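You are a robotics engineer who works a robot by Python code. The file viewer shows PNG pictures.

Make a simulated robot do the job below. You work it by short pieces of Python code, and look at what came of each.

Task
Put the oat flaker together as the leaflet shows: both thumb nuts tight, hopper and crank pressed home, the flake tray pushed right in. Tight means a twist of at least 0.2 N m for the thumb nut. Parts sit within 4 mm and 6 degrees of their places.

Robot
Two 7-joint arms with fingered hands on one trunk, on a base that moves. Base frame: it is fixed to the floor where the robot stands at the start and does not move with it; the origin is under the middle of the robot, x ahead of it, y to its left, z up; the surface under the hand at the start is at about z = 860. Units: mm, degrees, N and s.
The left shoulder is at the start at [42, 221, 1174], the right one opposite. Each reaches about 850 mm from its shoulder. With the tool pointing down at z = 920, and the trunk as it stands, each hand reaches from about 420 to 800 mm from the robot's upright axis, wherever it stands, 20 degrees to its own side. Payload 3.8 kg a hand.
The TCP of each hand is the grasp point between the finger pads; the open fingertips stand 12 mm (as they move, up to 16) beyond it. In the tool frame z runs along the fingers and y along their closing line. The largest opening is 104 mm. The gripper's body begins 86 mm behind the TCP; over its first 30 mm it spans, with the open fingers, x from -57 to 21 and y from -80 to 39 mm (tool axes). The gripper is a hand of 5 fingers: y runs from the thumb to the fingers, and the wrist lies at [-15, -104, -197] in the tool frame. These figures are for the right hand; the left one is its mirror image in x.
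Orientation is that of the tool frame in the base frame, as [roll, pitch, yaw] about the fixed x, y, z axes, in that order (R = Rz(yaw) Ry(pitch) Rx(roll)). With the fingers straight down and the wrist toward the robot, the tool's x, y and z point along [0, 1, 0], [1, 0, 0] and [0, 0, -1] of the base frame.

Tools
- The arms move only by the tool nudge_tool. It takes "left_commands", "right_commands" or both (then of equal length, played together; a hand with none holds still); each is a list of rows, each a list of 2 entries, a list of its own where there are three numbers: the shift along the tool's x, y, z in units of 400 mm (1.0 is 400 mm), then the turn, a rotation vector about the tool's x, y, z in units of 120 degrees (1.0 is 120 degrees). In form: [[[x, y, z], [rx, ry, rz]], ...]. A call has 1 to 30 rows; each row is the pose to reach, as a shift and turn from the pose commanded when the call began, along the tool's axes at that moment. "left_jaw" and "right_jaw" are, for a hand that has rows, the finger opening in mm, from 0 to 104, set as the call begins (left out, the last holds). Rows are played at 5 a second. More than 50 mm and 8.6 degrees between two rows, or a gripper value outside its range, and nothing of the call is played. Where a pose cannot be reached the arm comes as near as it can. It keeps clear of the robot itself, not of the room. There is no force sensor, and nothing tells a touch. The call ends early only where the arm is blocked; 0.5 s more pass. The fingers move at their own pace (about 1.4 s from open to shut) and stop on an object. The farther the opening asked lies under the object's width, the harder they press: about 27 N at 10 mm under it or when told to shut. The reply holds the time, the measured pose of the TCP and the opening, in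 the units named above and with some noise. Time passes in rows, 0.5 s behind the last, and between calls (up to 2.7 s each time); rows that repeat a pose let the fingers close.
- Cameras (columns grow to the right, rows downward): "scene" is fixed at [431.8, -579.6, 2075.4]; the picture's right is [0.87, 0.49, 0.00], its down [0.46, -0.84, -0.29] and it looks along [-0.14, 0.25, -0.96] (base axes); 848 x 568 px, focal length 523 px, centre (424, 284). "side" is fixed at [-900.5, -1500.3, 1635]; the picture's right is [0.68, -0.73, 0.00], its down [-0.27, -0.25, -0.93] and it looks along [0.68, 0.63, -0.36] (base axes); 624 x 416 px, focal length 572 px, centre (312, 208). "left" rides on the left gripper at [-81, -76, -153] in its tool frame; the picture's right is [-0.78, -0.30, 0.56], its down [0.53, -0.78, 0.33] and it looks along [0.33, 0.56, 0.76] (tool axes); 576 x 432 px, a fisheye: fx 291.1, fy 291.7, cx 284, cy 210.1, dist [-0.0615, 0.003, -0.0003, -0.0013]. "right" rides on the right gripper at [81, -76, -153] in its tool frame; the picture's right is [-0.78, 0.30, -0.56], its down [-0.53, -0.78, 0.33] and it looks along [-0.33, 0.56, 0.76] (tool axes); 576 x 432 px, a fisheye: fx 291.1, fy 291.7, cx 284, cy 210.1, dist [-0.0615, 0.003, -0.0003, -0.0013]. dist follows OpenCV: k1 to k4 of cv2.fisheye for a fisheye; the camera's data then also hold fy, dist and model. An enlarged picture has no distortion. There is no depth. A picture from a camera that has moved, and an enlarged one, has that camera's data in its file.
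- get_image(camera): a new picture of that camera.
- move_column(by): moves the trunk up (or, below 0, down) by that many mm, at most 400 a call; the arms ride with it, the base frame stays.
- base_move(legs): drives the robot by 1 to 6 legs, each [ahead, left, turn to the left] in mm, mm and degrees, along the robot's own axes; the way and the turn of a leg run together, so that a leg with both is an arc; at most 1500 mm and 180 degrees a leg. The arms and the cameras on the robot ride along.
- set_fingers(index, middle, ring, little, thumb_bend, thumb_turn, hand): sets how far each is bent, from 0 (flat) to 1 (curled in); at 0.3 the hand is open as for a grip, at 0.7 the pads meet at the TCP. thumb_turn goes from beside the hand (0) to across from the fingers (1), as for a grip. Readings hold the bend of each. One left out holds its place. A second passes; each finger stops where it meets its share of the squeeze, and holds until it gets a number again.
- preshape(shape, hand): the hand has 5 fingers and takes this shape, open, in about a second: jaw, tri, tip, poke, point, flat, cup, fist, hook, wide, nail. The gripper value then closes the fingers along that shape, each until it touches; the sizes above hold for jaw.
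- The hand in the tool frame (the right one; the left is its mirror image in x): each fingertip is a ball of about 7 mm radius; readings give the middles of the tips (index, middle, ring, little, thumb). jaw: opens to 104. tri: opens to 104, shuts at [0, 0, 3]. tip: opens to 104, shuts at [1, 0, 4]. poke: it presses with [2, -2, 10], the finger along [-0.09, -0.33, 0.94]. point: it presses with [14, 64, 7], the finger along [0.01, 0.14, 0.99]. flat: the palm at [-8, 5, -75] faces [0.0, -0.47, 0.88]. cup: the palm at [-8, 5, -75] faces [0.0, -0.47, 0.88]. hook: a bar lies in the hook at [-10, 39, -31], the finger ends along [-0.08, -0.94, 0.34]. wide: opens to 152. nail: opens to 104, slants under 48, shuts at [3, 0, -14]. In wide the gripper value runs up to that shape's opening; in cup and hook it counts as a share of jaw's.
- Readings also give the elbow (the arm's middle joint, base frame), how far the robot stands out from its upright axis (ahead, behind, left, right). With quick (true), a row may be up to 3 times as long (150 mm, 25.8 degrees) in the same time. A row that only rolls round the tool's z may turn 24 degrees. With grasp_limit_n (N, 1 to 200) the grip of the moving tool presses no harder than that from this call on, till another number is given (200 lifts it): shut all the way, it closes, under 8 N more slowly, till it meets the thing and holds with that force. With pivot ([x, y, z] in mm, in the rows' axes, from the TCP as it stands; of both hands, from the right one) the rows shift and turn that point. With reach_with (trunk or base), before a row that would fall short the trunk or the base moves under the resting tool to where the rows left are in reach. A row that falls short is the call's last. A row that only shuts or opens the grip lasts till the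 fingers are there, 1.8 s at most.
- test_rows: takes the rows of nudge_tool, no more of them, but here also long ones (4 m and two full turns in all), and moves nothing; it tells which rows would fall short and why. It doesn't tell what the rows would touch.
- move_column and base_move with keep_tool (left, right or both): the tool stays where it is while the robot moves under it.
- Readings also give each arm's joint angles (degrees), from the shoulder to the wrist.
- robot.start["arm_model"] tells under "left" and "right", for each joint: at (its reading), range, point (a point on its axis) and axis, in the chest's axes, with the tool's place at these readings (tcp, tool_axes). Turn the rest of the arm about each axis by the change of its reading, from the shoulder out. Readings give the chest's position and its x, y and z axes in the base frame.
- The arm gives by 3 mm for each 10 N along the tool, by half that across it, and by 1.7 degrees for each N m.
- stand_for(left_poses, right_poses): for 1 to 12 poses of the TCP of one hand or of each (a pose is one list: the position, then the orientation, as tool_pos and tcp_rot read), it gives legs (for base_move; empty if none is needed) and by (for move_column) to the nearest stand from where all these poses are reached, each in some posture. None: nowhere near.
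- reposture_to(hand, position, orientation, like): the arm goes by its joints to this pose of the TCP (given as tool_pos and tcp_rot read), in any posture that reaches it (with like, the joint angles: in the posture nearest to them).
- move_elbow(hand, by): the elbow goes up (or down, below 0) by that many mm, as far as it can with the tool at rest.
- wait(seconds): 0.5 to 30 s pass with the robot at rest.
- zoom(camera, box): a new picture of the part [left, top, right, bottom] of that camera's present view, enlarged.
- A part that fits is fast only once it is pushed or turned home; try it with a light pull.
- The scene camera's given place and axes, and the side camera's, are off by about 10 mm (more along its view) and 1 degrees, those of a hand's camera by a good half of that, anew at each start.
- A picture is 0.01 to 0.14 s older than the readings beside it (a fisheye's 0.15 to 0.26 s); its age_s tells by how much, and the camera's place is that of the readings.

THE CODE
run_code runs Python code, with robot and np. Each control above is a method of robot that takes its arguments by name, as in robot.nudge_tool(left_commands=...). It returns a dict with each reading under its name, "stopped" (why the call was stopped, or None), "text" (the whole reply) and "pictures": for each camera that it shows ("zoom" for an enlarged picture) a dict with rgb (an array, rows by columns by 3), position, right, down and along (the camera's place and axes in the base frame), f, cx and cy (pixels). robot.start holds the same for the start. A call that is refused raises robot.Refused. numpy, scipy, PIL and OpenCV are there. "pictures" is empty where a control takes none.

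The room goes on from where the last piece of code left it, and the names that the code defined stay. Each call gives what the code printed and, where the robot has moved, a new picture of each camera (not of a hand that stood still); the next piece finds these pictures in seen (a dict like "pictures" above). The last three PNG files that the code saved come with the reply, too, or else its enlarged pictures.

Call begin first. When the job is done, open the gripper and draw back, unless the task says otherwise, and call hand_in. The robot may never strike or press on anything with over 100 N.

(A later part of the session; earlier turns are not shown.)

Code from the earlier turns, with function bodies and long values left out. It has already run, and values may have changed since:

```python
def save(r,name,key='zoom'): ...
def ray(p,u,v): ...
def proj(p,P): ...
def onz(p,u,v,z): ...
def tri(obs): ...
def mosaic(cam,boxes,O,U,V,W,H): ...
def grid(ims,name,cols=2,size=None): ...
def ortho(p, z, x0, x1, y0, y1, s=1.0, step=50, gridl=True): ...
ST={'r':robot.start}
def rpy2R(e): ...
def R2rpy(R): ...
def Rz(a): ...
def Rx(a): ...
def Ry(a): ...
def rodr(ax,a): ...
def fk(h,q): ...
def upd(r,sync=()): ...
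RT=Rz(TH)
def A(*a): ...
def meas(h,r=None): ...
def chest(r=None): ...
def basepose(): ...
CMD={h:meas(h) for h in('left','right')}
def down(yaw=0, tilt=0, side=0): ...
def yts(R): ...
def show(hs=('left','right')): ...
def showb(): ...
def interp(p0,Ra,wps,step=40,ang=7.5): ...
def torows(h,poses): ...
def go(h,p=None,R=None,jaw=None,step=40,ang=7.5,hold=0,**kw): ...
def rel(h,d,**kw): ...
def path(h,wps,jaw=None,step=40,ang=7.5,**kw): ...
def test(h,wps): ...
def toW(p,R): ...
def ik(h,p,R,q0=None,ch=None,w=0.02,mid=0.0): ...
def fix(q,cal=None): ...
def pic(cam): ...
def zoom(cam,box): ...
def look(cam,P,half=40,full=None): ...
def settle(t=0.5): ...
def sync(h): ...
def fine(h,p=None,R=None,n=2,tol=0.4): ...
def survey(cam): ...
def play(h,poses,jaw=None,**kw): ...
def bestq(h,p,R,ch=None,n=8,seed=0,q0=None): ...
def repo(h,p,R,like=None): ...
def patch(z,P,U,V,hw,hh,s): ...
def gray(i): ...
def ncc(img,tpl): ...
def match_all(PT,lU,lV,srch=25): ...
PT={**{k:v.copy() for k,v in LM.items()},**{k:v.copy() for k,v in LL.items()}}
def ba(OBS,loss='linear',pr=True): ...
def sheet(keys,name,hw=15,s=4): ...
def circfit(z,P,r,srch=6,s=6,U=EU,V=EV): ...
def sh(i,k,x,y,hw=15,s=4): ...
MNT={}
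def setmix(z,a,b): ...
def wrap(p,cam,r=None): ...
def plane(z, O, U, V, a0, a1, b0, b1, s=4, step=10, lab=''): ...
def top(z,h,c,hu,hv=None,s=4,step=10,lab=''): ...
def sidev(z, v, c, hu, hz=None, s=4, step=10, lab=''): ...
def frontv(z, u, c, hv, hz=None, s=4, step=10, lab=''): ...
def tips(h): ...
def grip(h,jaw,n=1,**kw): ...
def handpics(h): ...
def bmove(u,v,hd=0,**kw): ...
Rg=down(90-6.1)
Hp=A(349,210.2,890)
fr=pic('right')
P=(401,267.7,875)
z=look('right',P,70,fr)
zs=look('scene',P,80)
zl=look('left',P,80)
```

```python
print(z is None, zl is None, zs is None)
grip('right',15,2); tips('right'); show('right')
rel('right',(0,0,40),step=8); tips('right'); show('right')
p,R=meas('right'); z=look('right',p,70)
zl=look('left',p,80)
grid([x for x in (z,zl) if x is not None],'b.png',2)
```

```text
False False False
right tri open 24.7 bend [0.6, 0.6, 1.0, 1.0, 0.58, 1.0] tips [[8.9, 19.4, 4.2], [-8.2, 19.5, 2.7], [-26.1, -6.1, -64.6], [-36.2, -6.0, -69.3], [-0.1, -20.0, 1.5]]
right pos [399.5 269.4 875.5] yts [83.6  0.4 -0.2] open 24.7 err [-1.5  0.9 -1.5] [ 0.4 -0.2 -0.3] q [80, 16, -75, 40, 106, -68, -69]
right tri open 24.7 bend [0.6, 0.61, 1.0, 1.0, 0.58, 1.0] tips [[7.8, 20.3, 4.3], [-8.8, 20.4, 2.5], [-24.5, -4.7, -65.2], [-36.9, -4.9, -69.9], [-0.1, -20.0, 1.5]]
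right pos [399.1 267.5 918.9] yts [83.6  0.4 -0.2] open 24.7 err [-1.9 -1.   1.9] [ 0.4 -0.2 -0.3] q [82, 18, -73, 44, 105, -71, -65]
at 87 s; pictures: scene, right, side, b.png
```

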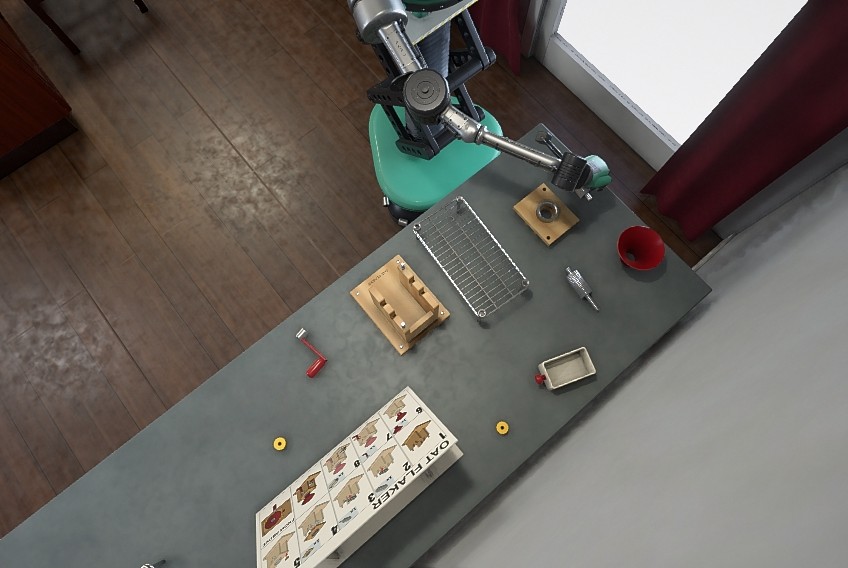

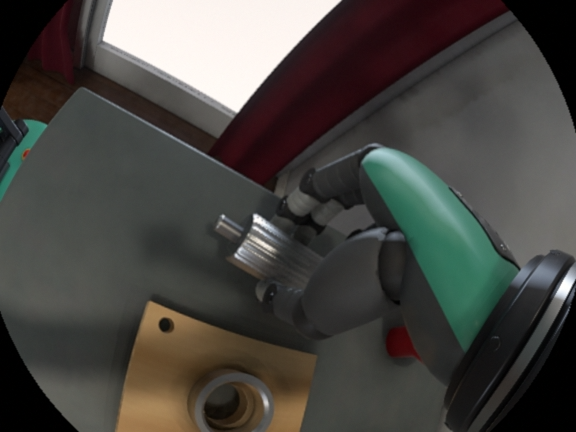

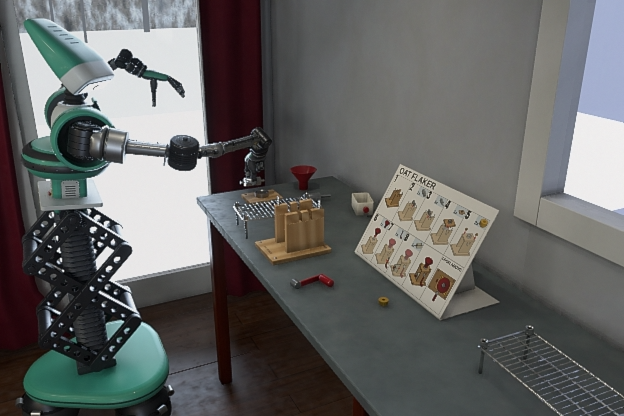

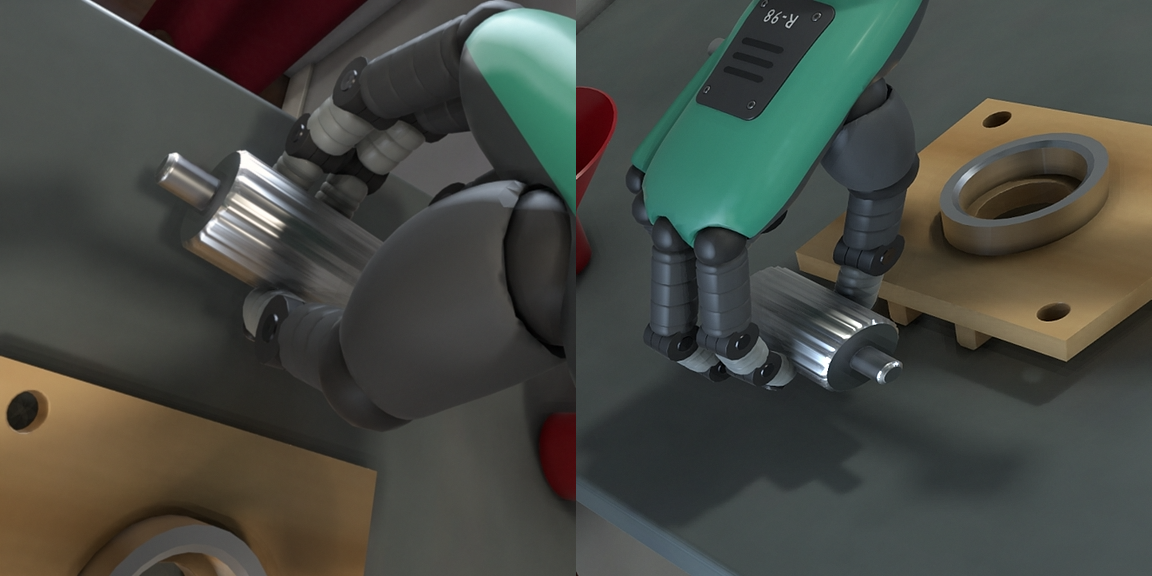

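```python
_g=grid; NI=[0]
def grid(ims,name=None,cols=2):
    NI[0]+=1; _g([i for i in ims if i is not None],'p%03d.png'%NI[0],cols)
go('right',(380,260,1100),Rg,step=25)
print(test('right',[((340,200,1120),down(0,0)),((340,170,1120),down(0,35))]).split('\n')[0])
go('right',(340,200,1120),down(0,0),step=25,ang=6); show('right'); tips('right')
bmove(-230,-100)
show(); tips('right')
```

```text
every row is in reach
right pos [ 338.3  199.5 1119.5] yts [-0.2  0.3  0. ] open 24.5 err [-1.7 -0.5 -0.5] [-0.  -0.3 -0.2] q [111, 44, -86, 99, 72, -81, 57]
right tri open 24.5 bend [0.61, 0.61, 1.0, 1.0, 0.58, 1.0] tips [[9.5, 19.9, 3.4], [-8.8, 20.4, 2.5], [-24.7, -5.5, -65.5], [-36.2, -4.1, -71.6], [-0.1, -20.0, 1.5]]
base [-226.2  -99.4    0. ] chest [-227.5 -101.1 1184.7] trunk [-257.0, 200.0] t 97.8
left pos [ 171.4  146.2 1200.3] yts [-9.9 15.1  0. ] open 103.8 err [0. 0. 0.] [0. 0. 0.] q [161, 88, -114, 136, 88, -76, 41]
right pos [ 336.2 -233.3 1120.6] yts [-0.2  0.3  0. ] open 24.6 err [0. 0. 0.] [0. 0. 0.] q [111, 44, -86, 99, 72, -81, 57]
right tri open 24.6 bend [0.61, 0.61, 1.0, 1.0, 0.58, 1.0] tips [[9.5, 19.9, 3.4], [-8.8, 20.4, 2.5], [-24.7, -5.5, -65.5], [-36.2, -4.1, -71.6], [-0.1, -20.0, 1.5]]
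at 98 s; pictures: scene, right, left, side
```

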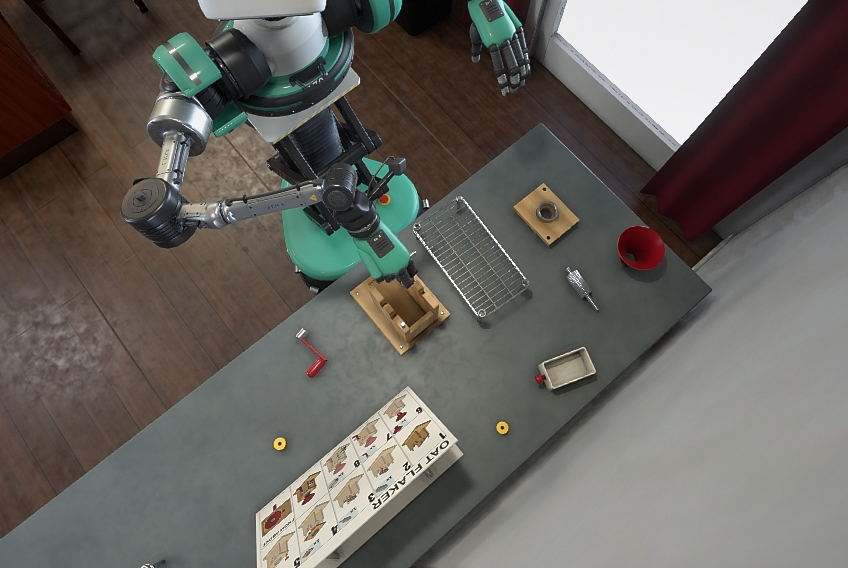

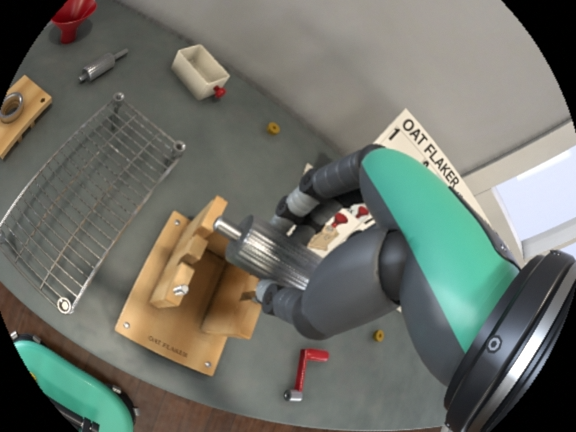

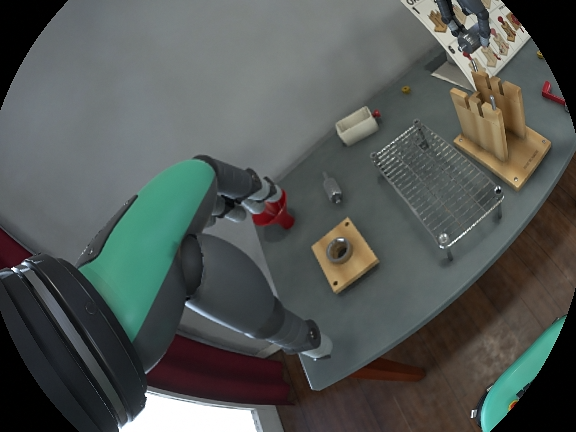

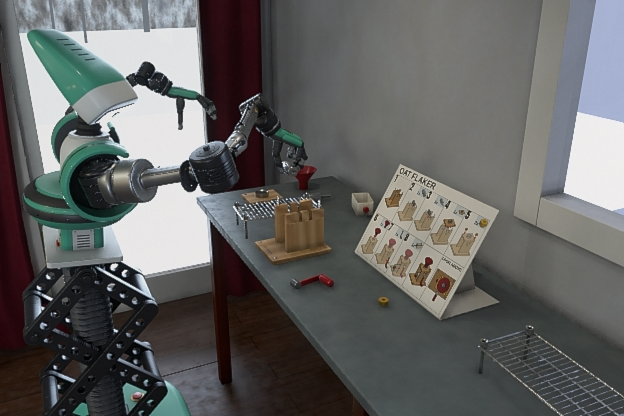

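```python
Rl=down(-60,35)
print(test('left',[((330,60,1120),down(-40,25)),((510,-80,1020),Rl)]).split('\n')[0])
path('left',[((330,60,1120),down(-40,25)),((510,-80,1020),Rl)]); show('left')
Rp=down(0,35)
print(test('right',[((378,-244.5,1060),Rp),((378,-244.5,975),Rp)]).split('\n')[0])
go('right',(378,-244.5,1060),Rp,step=20,ang=5); go('right',(380,-244.5,1025),Rp,step=10); settle(); show('right'); tips('right')
P=(378,-244.5,1015)
zr=look('right',P,70); zl=look('left',P,70); zs=look('scene',P,70); zd=look('side',P,70)
grid([zr,zl,zs,zd],cols=2)
```

```text
every row is in reach
left pos [ 507.8  -80.8 1021.4] yts [-60.   35.1   0.1] open 103.9 err [-2.2 -0.8  1.4] [-0.  -0.1  0.1] q [87, 14, -75, 32, 141, -46, -74]
every row is in reach
right pos [ 381.9 -245.2 1023.9] yts [-0.1 34.9  0.2] open 24.4 err [ 1.9 -0.7 -1.1] [0.2 0.1 0. ] q [95, 53, -98, 116, 12, -62, 89]
right tri open 24.4 bend [0.61, 0.61, 1.0, 1.0, 0.58, 1.0] tips [[8.9, 19.1, 3.8], [-9.5, 19.0, 3.1], [-24.7, -5.5, -65.5], [-36.2, -4.1, -71.6], [0.1, -20.7, 1.9]]
at 105 s; pictures: scene, right, left, side, p001.png
```

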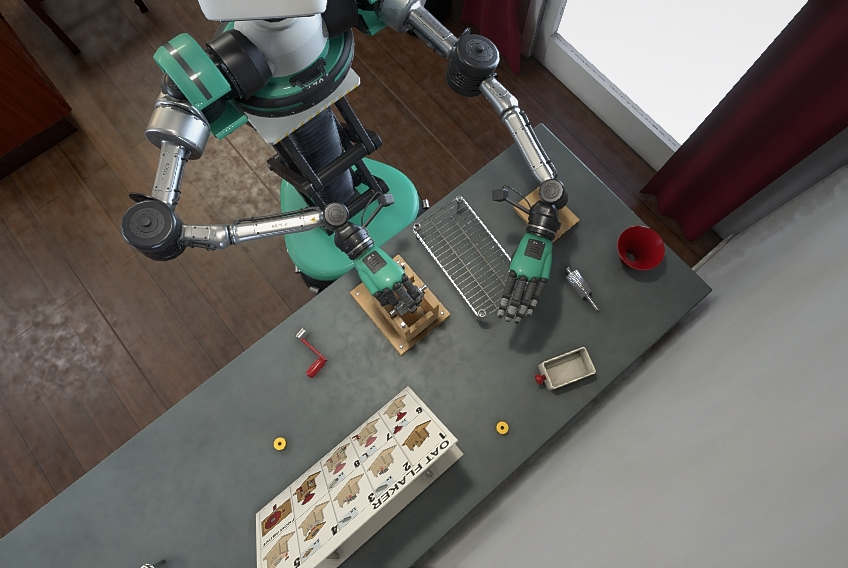

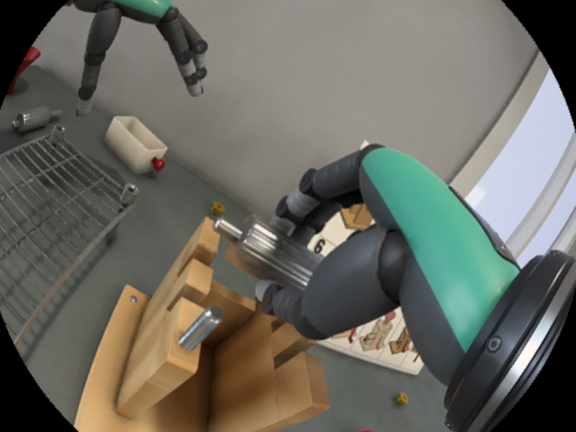

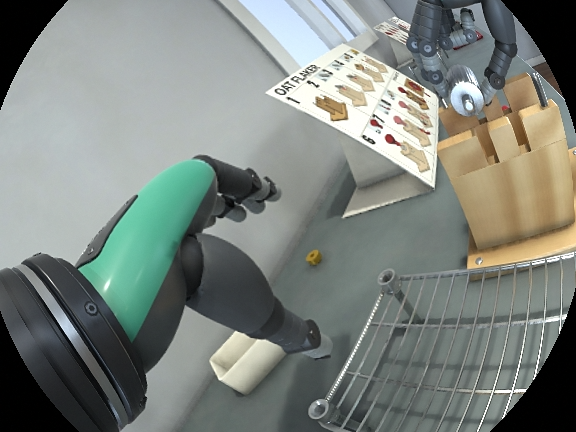

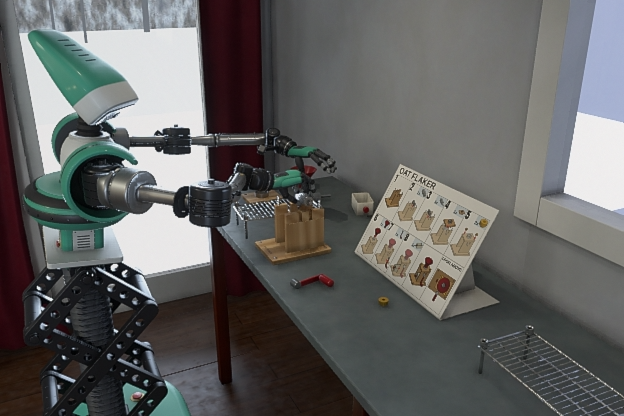

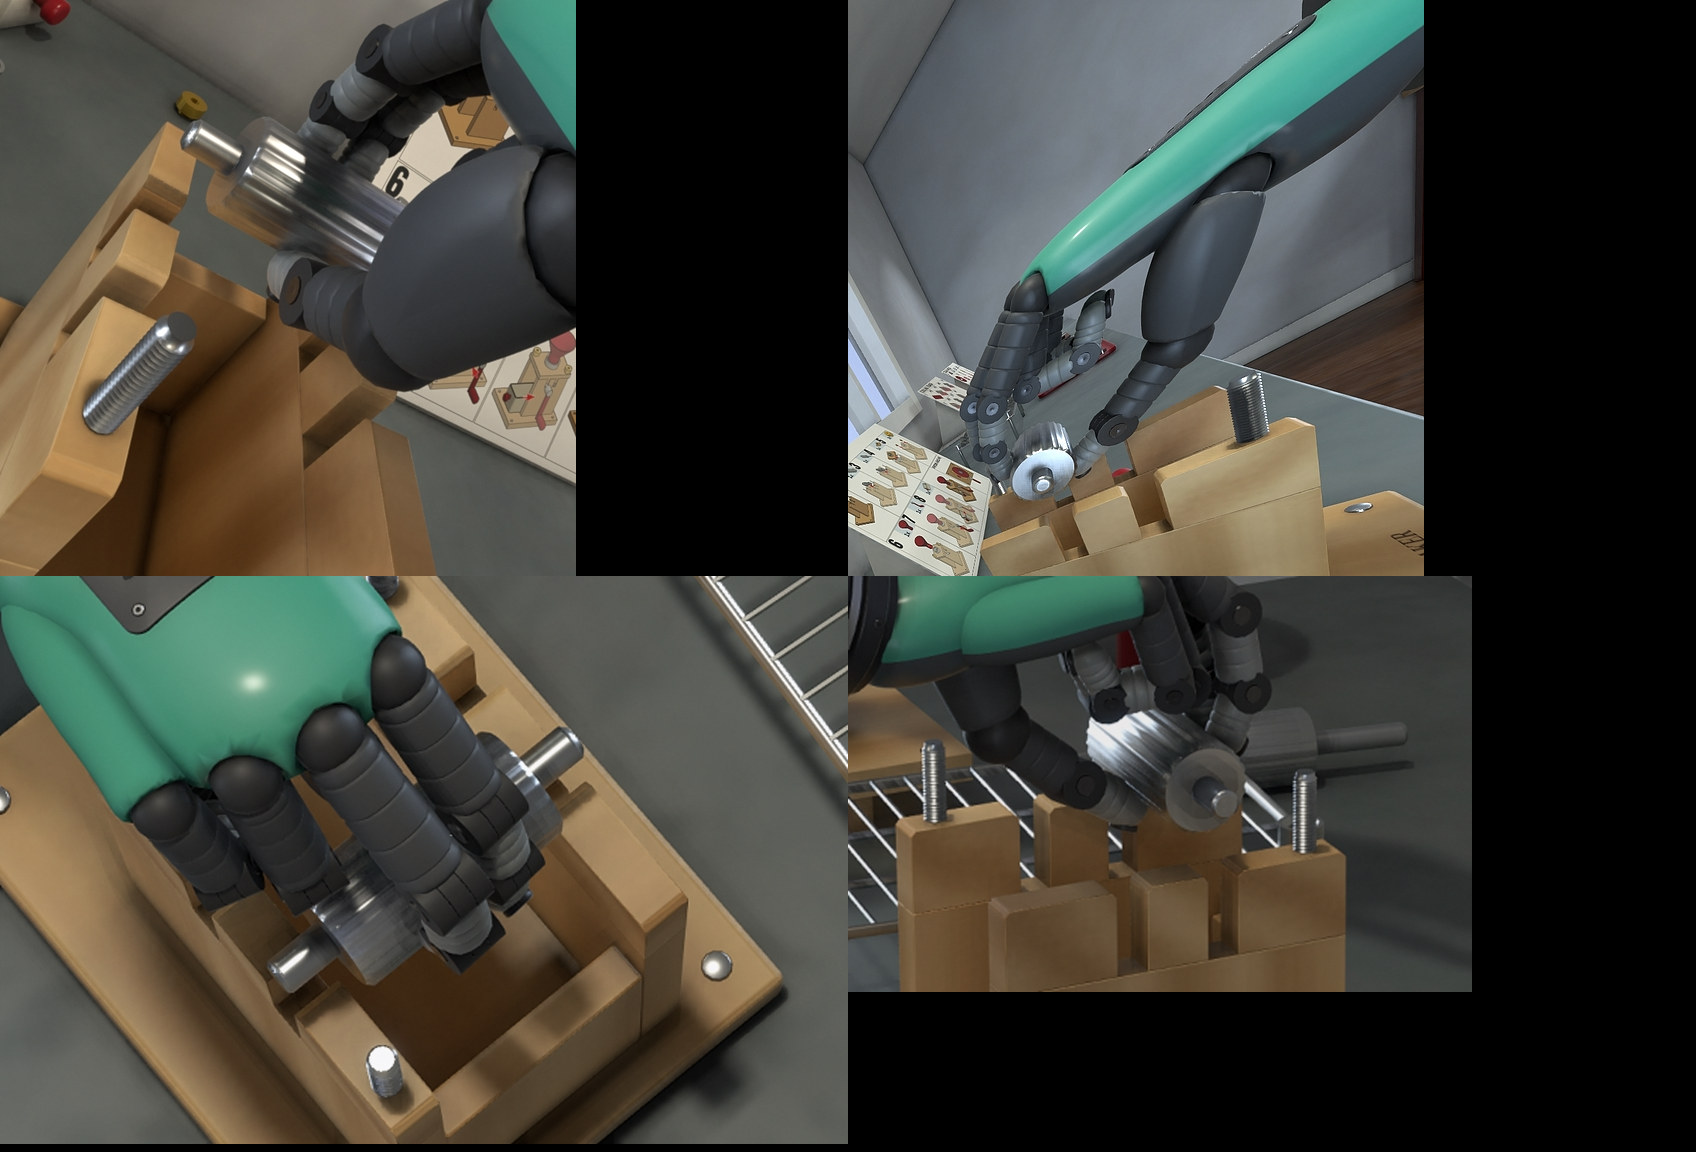

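```python
print('SR',tri([(zd,456,198),(zs,383,482)]),PT['SR'])
ER=tri([(zd,373,227),(zs,277,401)]); EL=tri([(zs,574,163),(zl,195,484),(zr,190,133)])
print(ER,EL)
def rollviews(zc,u=378,vr=-291.5,vl=-197.5):
    P=(u,-244.5,zc)
    zs=look('scene',P,70); zd=look('side',P,70); zl=look('left',(u,-200,zc),40)
    grid([top(zs,zc,(u,-244.5),25,60,6,5,'scene at axis height'),sidev(zd,vr,(u,1000),40,40,6,5,'side, right face'),top(zs,1000,(u,-244.5),25,60,6,5,'scene at wall top'),sidev(zl,vl,(u,1000),40,40,6,5,'left cam, left face')],cols=2)
    return zs,zd,zl
_=rollviews((ER[0][2]+EL[0][2])/2)
```

```text
SR (array([ 412.9 , -284.72, 1026.71]), [0.2, 0.2]) [ 411.34 -284.46 1026.61]
(array([ 379.92, -291.05, 1024.01]), [0.4, 0.4]) (array([ 380.4 , -198.11, 1025.21]), [0.8, 1.2, 0.7])
at 105 s; pictures: p002.png
```

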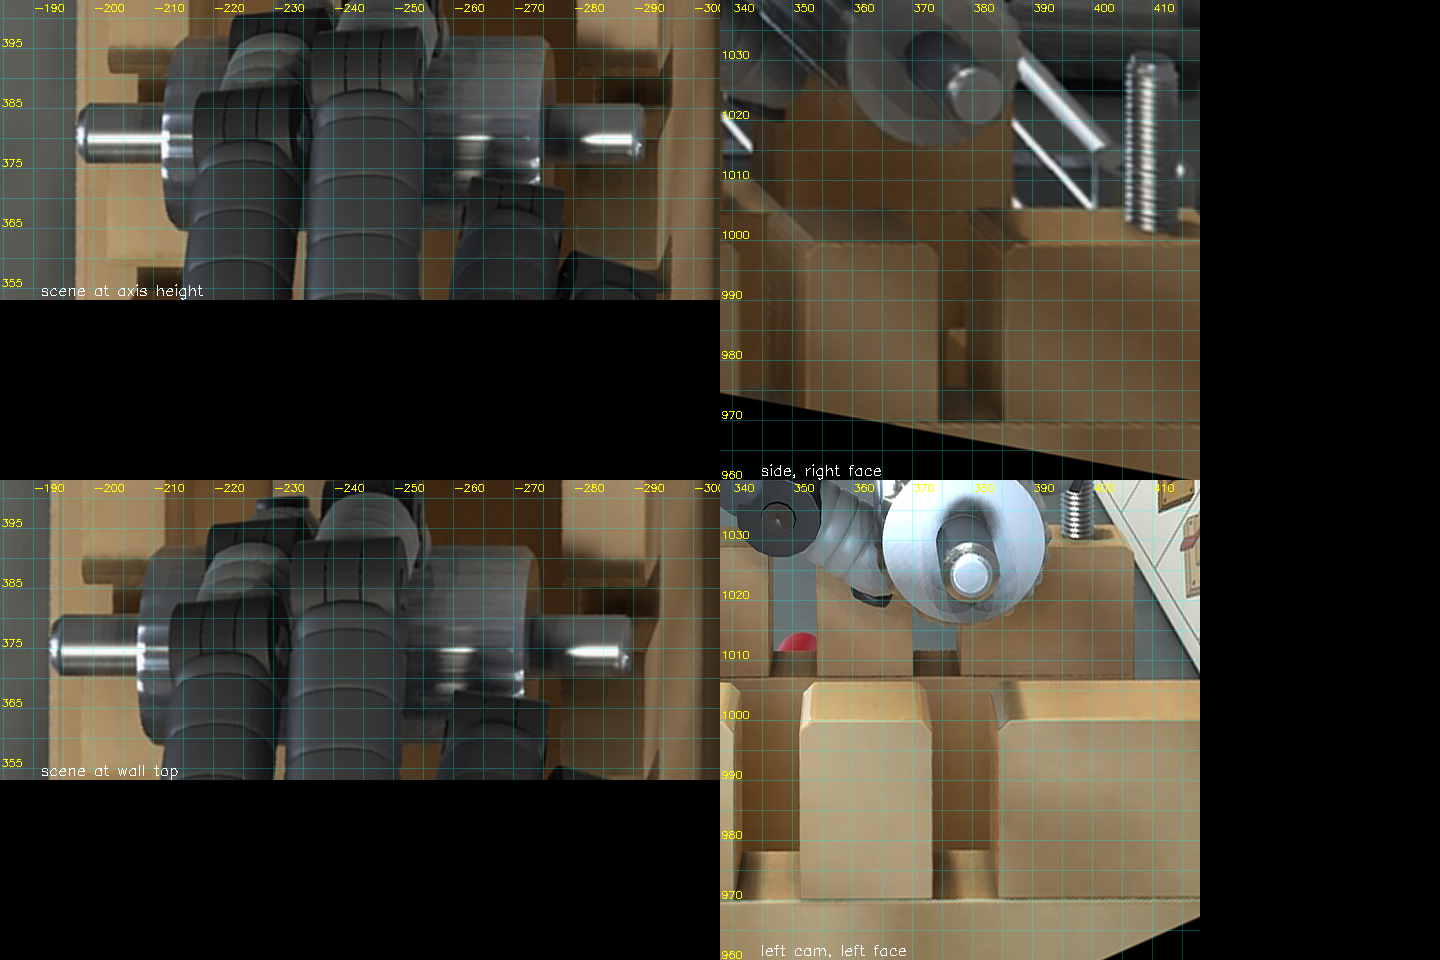

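```python
rel('right',(-0.8,0,-17),step=5,hold=1); show('right'); tips('right')
_=rollviews(1007.5)
```

```text
right pos [ 380.  -246.  1007.2] yts [ 0.1 34.8  0.1] open 24.4 err [ 0.8 -1.5 -0.8] [0.1 0.2 0.2] q [93, 53, -98, 116, 9, -62, 91]
right tri open 24.4 bend [0.61, 0.61, 1.0, 1.0, 0.58, 1.0] tips [[8.9, 19.1, 3.8], [-9.5, 19.0, 3.1], [-24.7, -5.5, -65.5], [-36.2, -4.1, -71.6], [0.1, -20.7, 1.9]]
at 107 s; pictures: scene, right, side, p003.png
```

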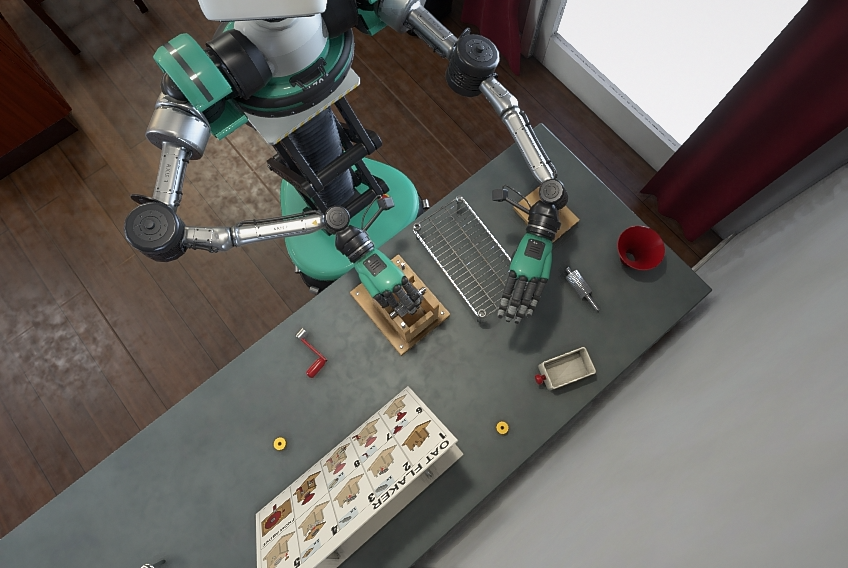

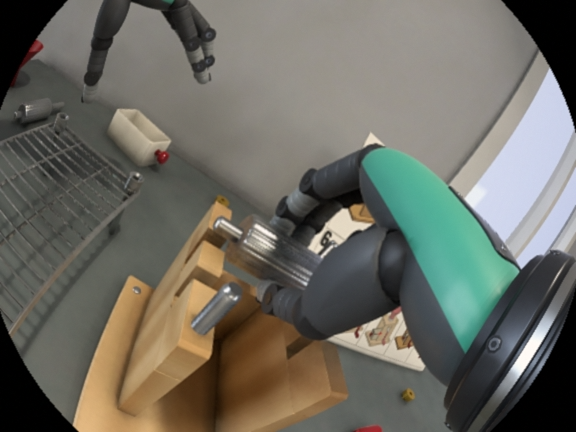

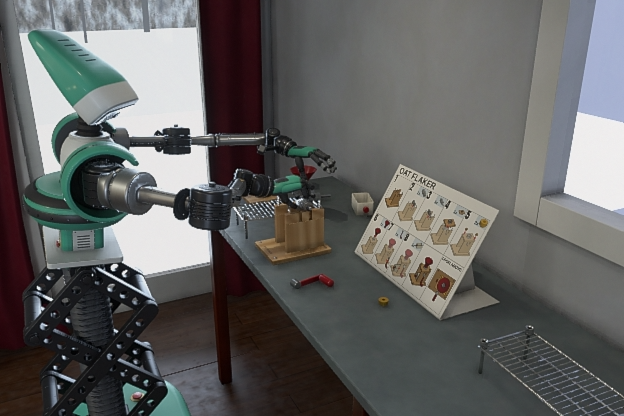

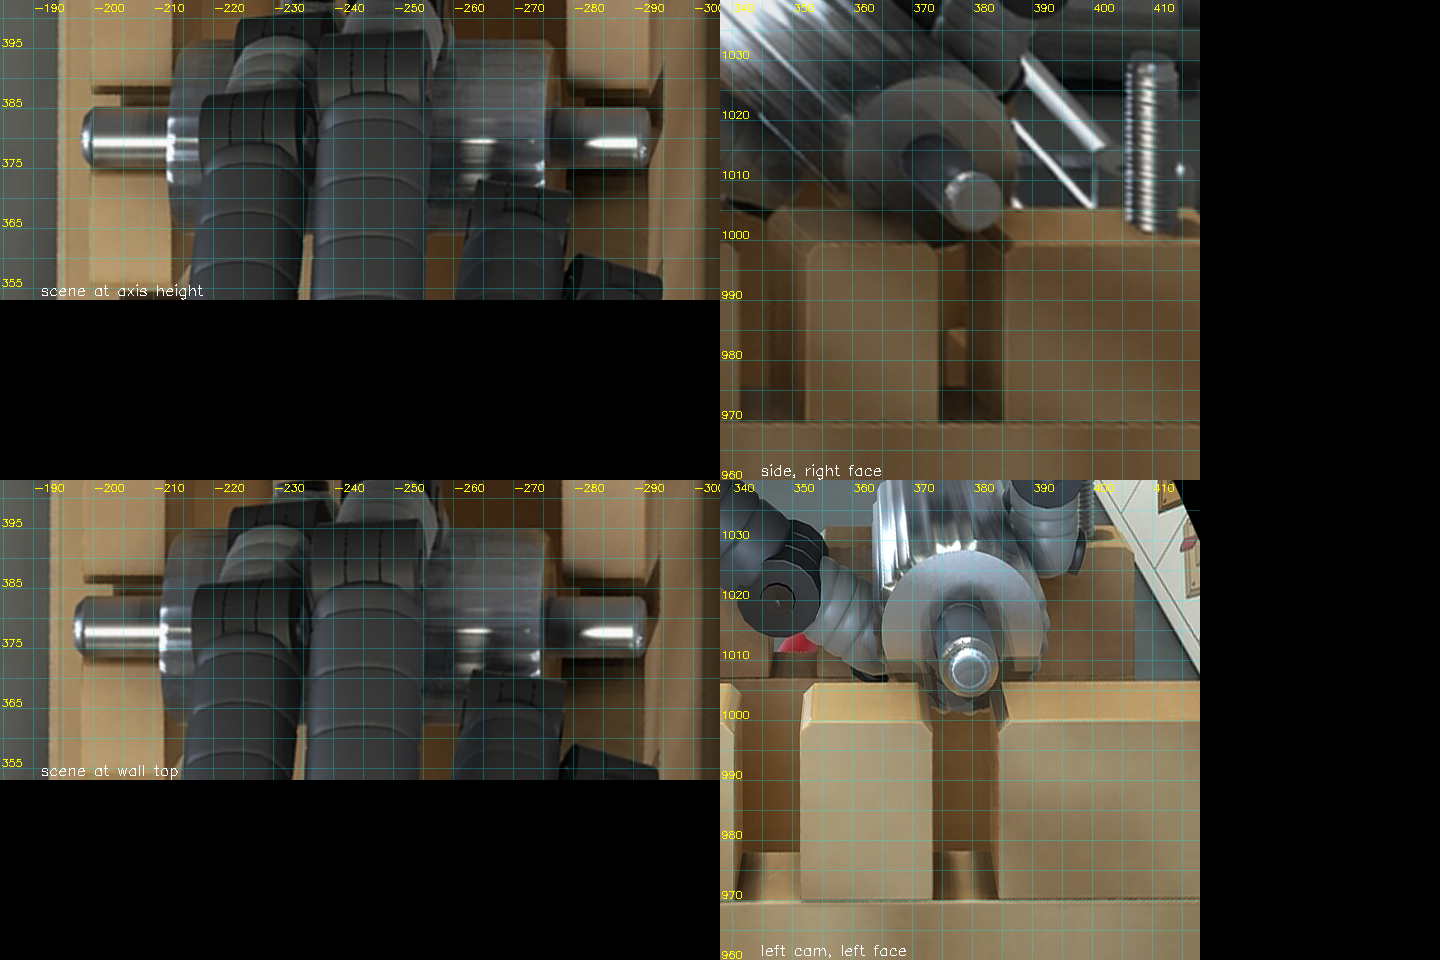

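```python
rel('right',(-0.3,0.3,-12),step=3,hold=1); show('right')
rel('right',(0,0,-13),step=3,hold=1); show('right'); tips('right')
_=rollviews(982.5)
```

```text
right pos [ 380.4 -245.   995.7] yts [-0.1 34.9  0.2] open 24.5 err [ 1.5 -0.8 -0.3] [0.2 0.1 0. ] q [91, 53, -98, 115, 7, -62, 92]
right pos [ 380.9 -246.   982.9] yts [ 0.  34.9  0.1] open 23.8 err [ 2.  -1.8 -0.1] [0.1 0.1 0.1] q [90, 52, -99, 115, 5, -62, 93]
right tri open 23.8 bend [0.61, 0.61, 1.0, 1.0, 0.58, 1.0] tips [[8.9, 19.1, 3.8], [-9.5, 19.0, 3.1], [-24.7, -5.5, -65.5], [-36.2, -4.1, -71.6], [1.1, -21.3, 2.4]]
at 109 s; pictures: scene, right, side, p004.png
```

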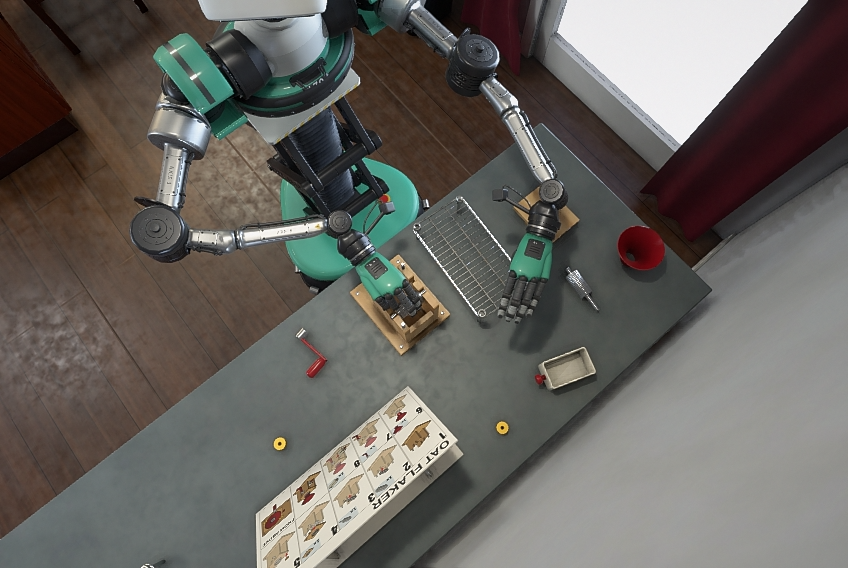

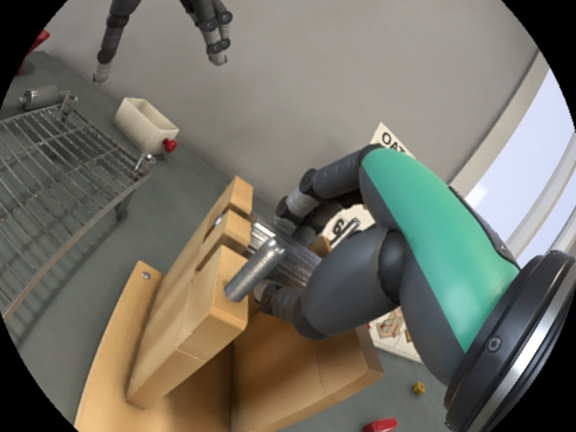

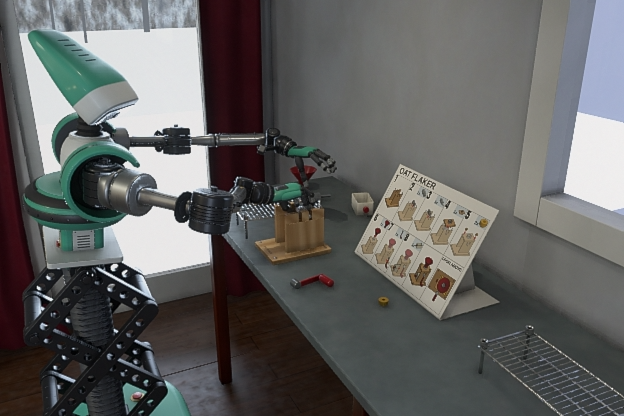

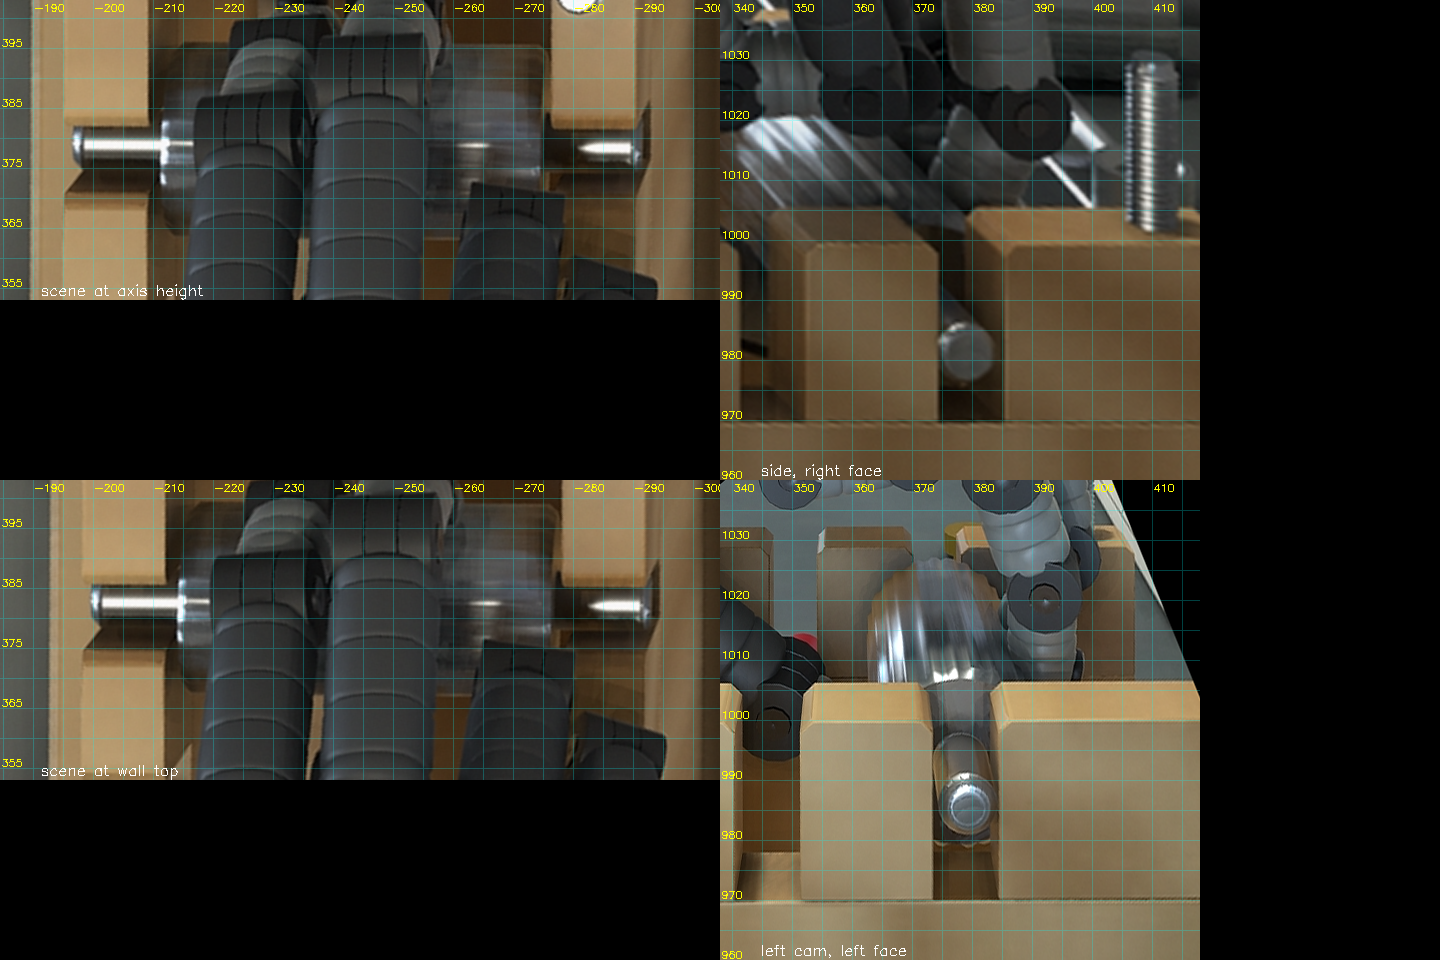

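```python
rel('right',(0,0,-7),step=3,hold=1); show('right')
grip('right',46,2); tips('right')
p,R=CMD['right']; go('right',p-R[:,2]*35,step=8); rel('right',(-10,0,110),step=25); show('right')
_=rollviews(975)
```

```text
right pos [ 380.  -245.3  976.4] yts [-0.1 34.9  0.1] open 23.8 err [ 1.1 -1.1  0.4] [0.1 0.1 0. ] q [89, 52, -99, 114, 4, -61, 94]
right tri open 46.0 bend [0.52, 0.52, 0.95, 0.97, 0.52, 1.0] tips [[8.2, 30.0, 4.5], [-9.3, 30.5, 3.8], [-25.3, -6.9, -55.8], [-36.3, -7.6, -62.3], [0.0, -31.3, 3.5]]
right pos [ 350.6 -246.  1115. ] yts [-0.1 34.9  0.1] open 46.0 err [ 1.8 -1.8  0.3] [0.1 0.1 0. ] q [103, 57, -90, 124, 26, -69, 80]
at 116 s; pictures: scene, right, side, p005.png
```

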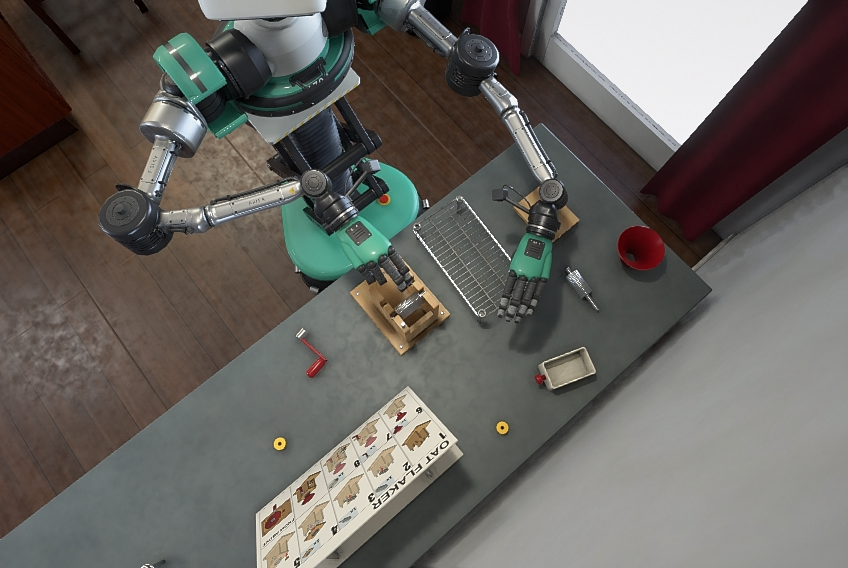

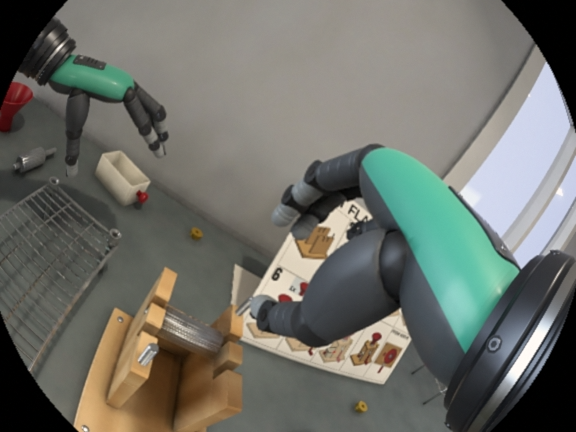

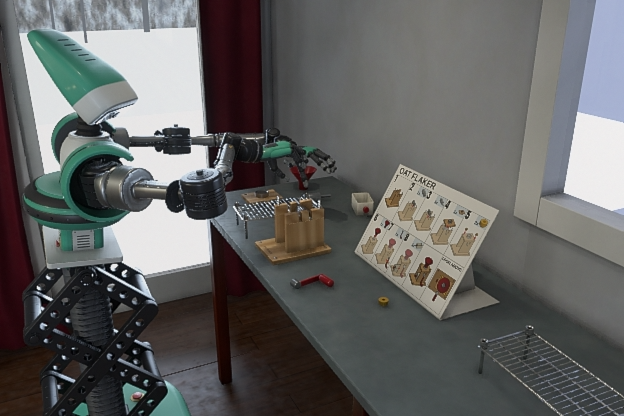

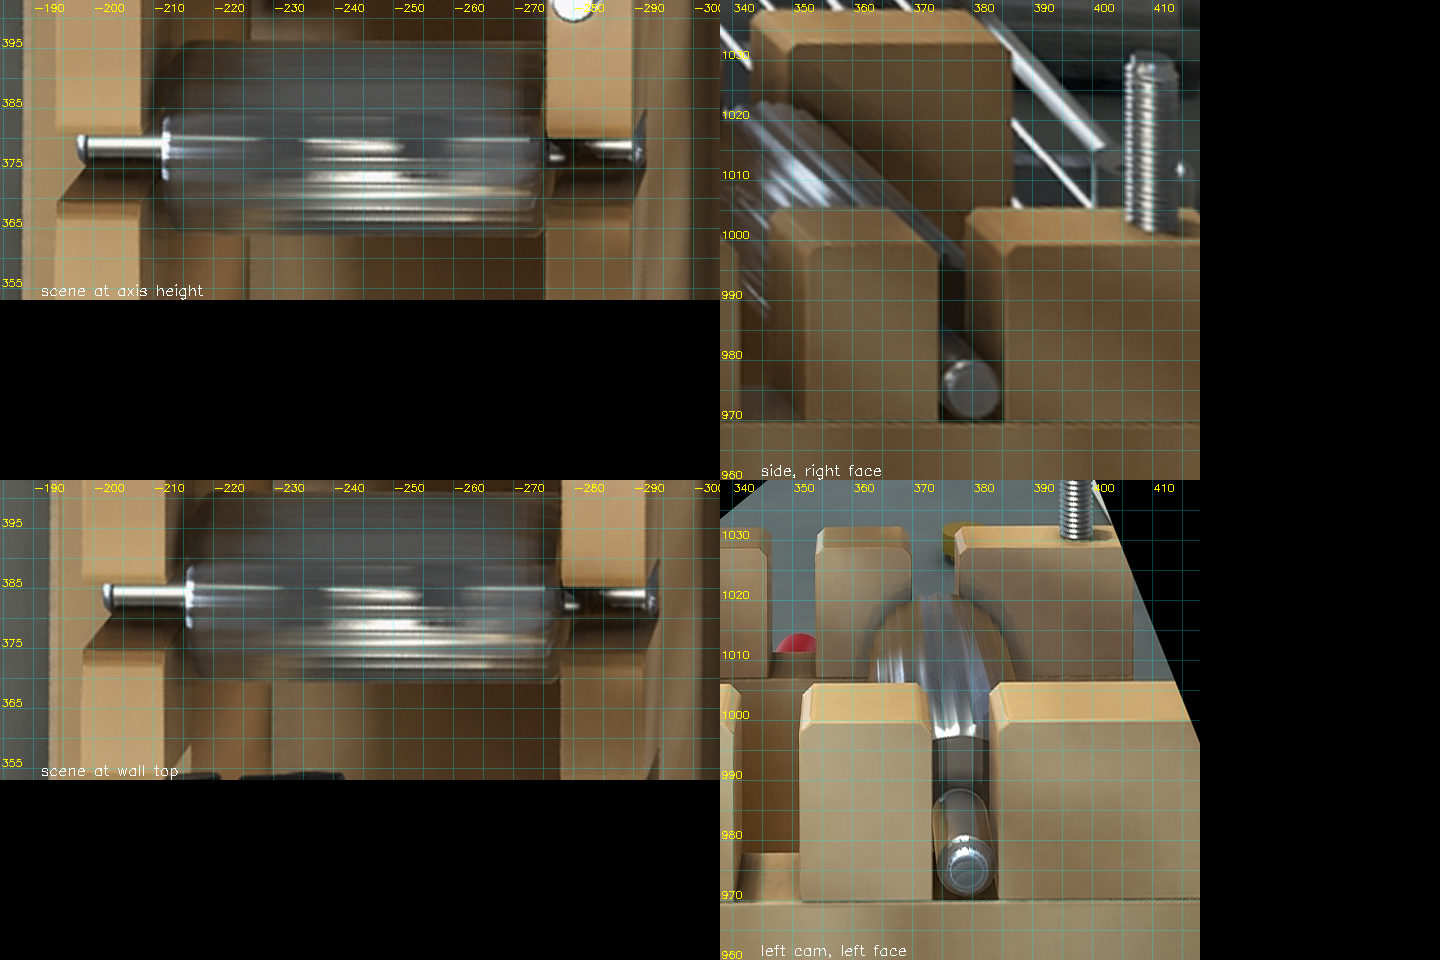

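```python
path('left',[((330,60,1130),down(-40,25)),((170,150,1200),down(-10,15))])
go('right',(330,-230,1130),down(30,0)); show()
bmove(-40,0,20)
show()
P=(579.5,108.5,875); zs=look('scene',P,90)
Rg=down(90-7.7)
print(test('right',[((579.5,108.5,1050),Rg),((579.5,108.5,877),Rg)]).split('\n')[0])
grid([top(zs,875,(592,108.5),70,40,6)],cols=1)
```

```text
left pos [ 168.3  151.  1200.5] yts [-10.1  15.    0. ] open 103.9 err [-1.7  1.   0.5] [-0.  -0.  -0.1] q [135, 90, -89, 136, 87, -77, 40]
right pos [ 329.5 -230.8 1130.4] yts [30.1 -0.  -0.1] open 46.0 err [-0.5 -0.8  0.4] [-0.1 -0.1  0.1] q [111, 48, -86, 96, 89, -69, 20]
base [-44.   -0.9  20. ] chest [ -42.    -0.9 1188.3] trunk [-260.0, 196.0] t 125.0
left pos [ 244.8  373.  1200.3] yts [10.2 15.   0.1] open 103.9 err [0. 0. 0.] [0. 0. 0.] q [135, 90, -89, 136, 87, -77, 40]
right pos [ 529.8   68.9 1129.1] yts [50.2  0.  -0.2] open 46.0 err [0. 0. 0.] [0. 0. 0.] q [111, 48, -86, 96, 89, -69, 20]
every row is in reach
at 125 s; pictures: scene, right, left, side, p006.png
```

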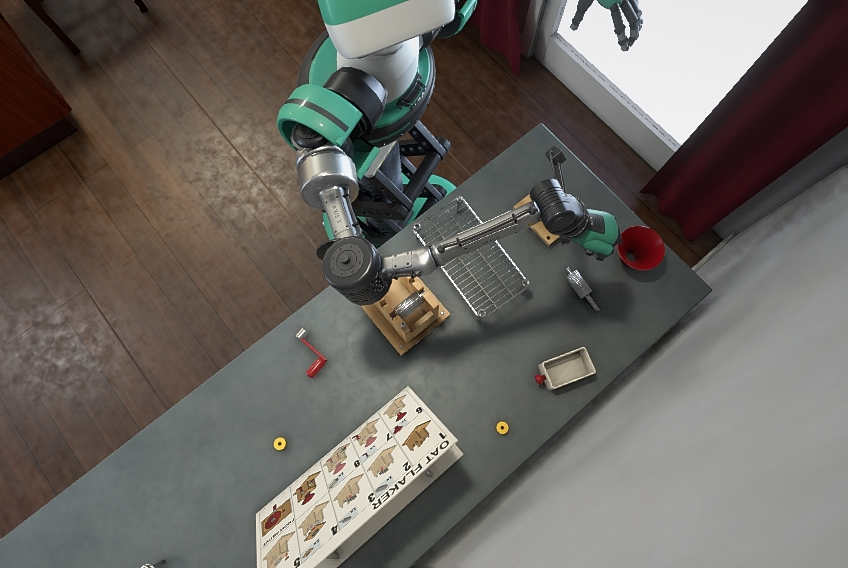

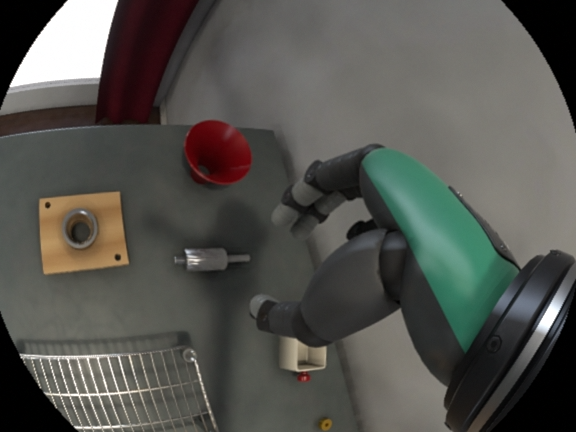

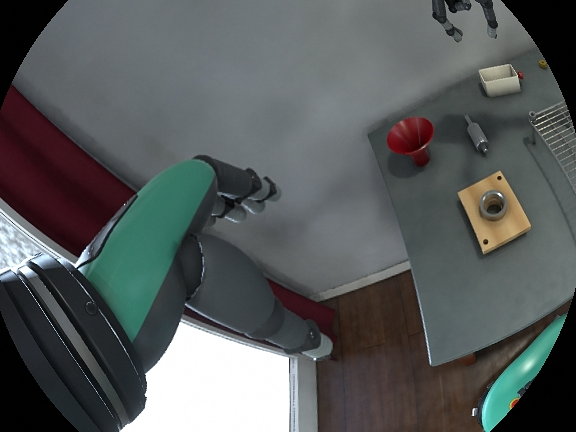

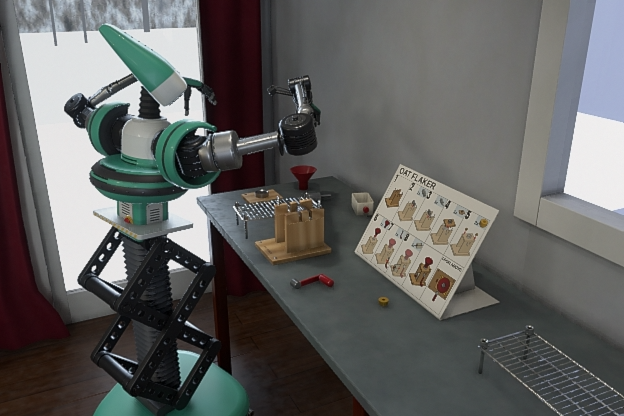

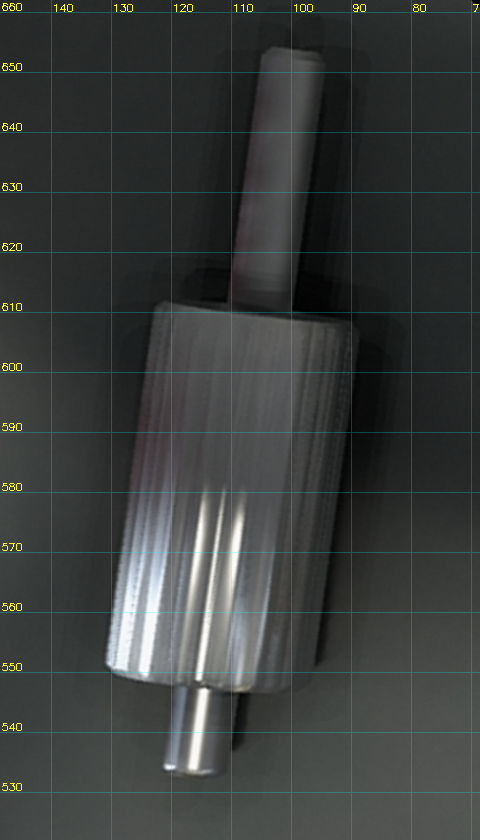

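```python
def elb(h): return (RT.T@np.array(ST['r'][h+'_elbow'])).round()
go('right',(579.5,109.3,1030),Rg); print(elb('right'))
go('right',(579.5,109.3,940),Rg,step=20); print(elb('right')); show('right')
P=(579.5,109.3,875); z=look('right',P,70)
grid([top(z,875,(592,108.5),70,40,6),z],cols=2)
```

```text
[ 364. -240. 1185.]
[ 360. -238. 1144.]
right pos [579.  111.1 939.6] yts [82.4 -0.1 -0.2] open 46.0 err [-0.5  1.8 -0.4] [-0.1 -0.2  0.1] q [88, 35, -83, 68, 103, -57, -35]
at 129 s; pictures: scene, right, side, p007.png
```

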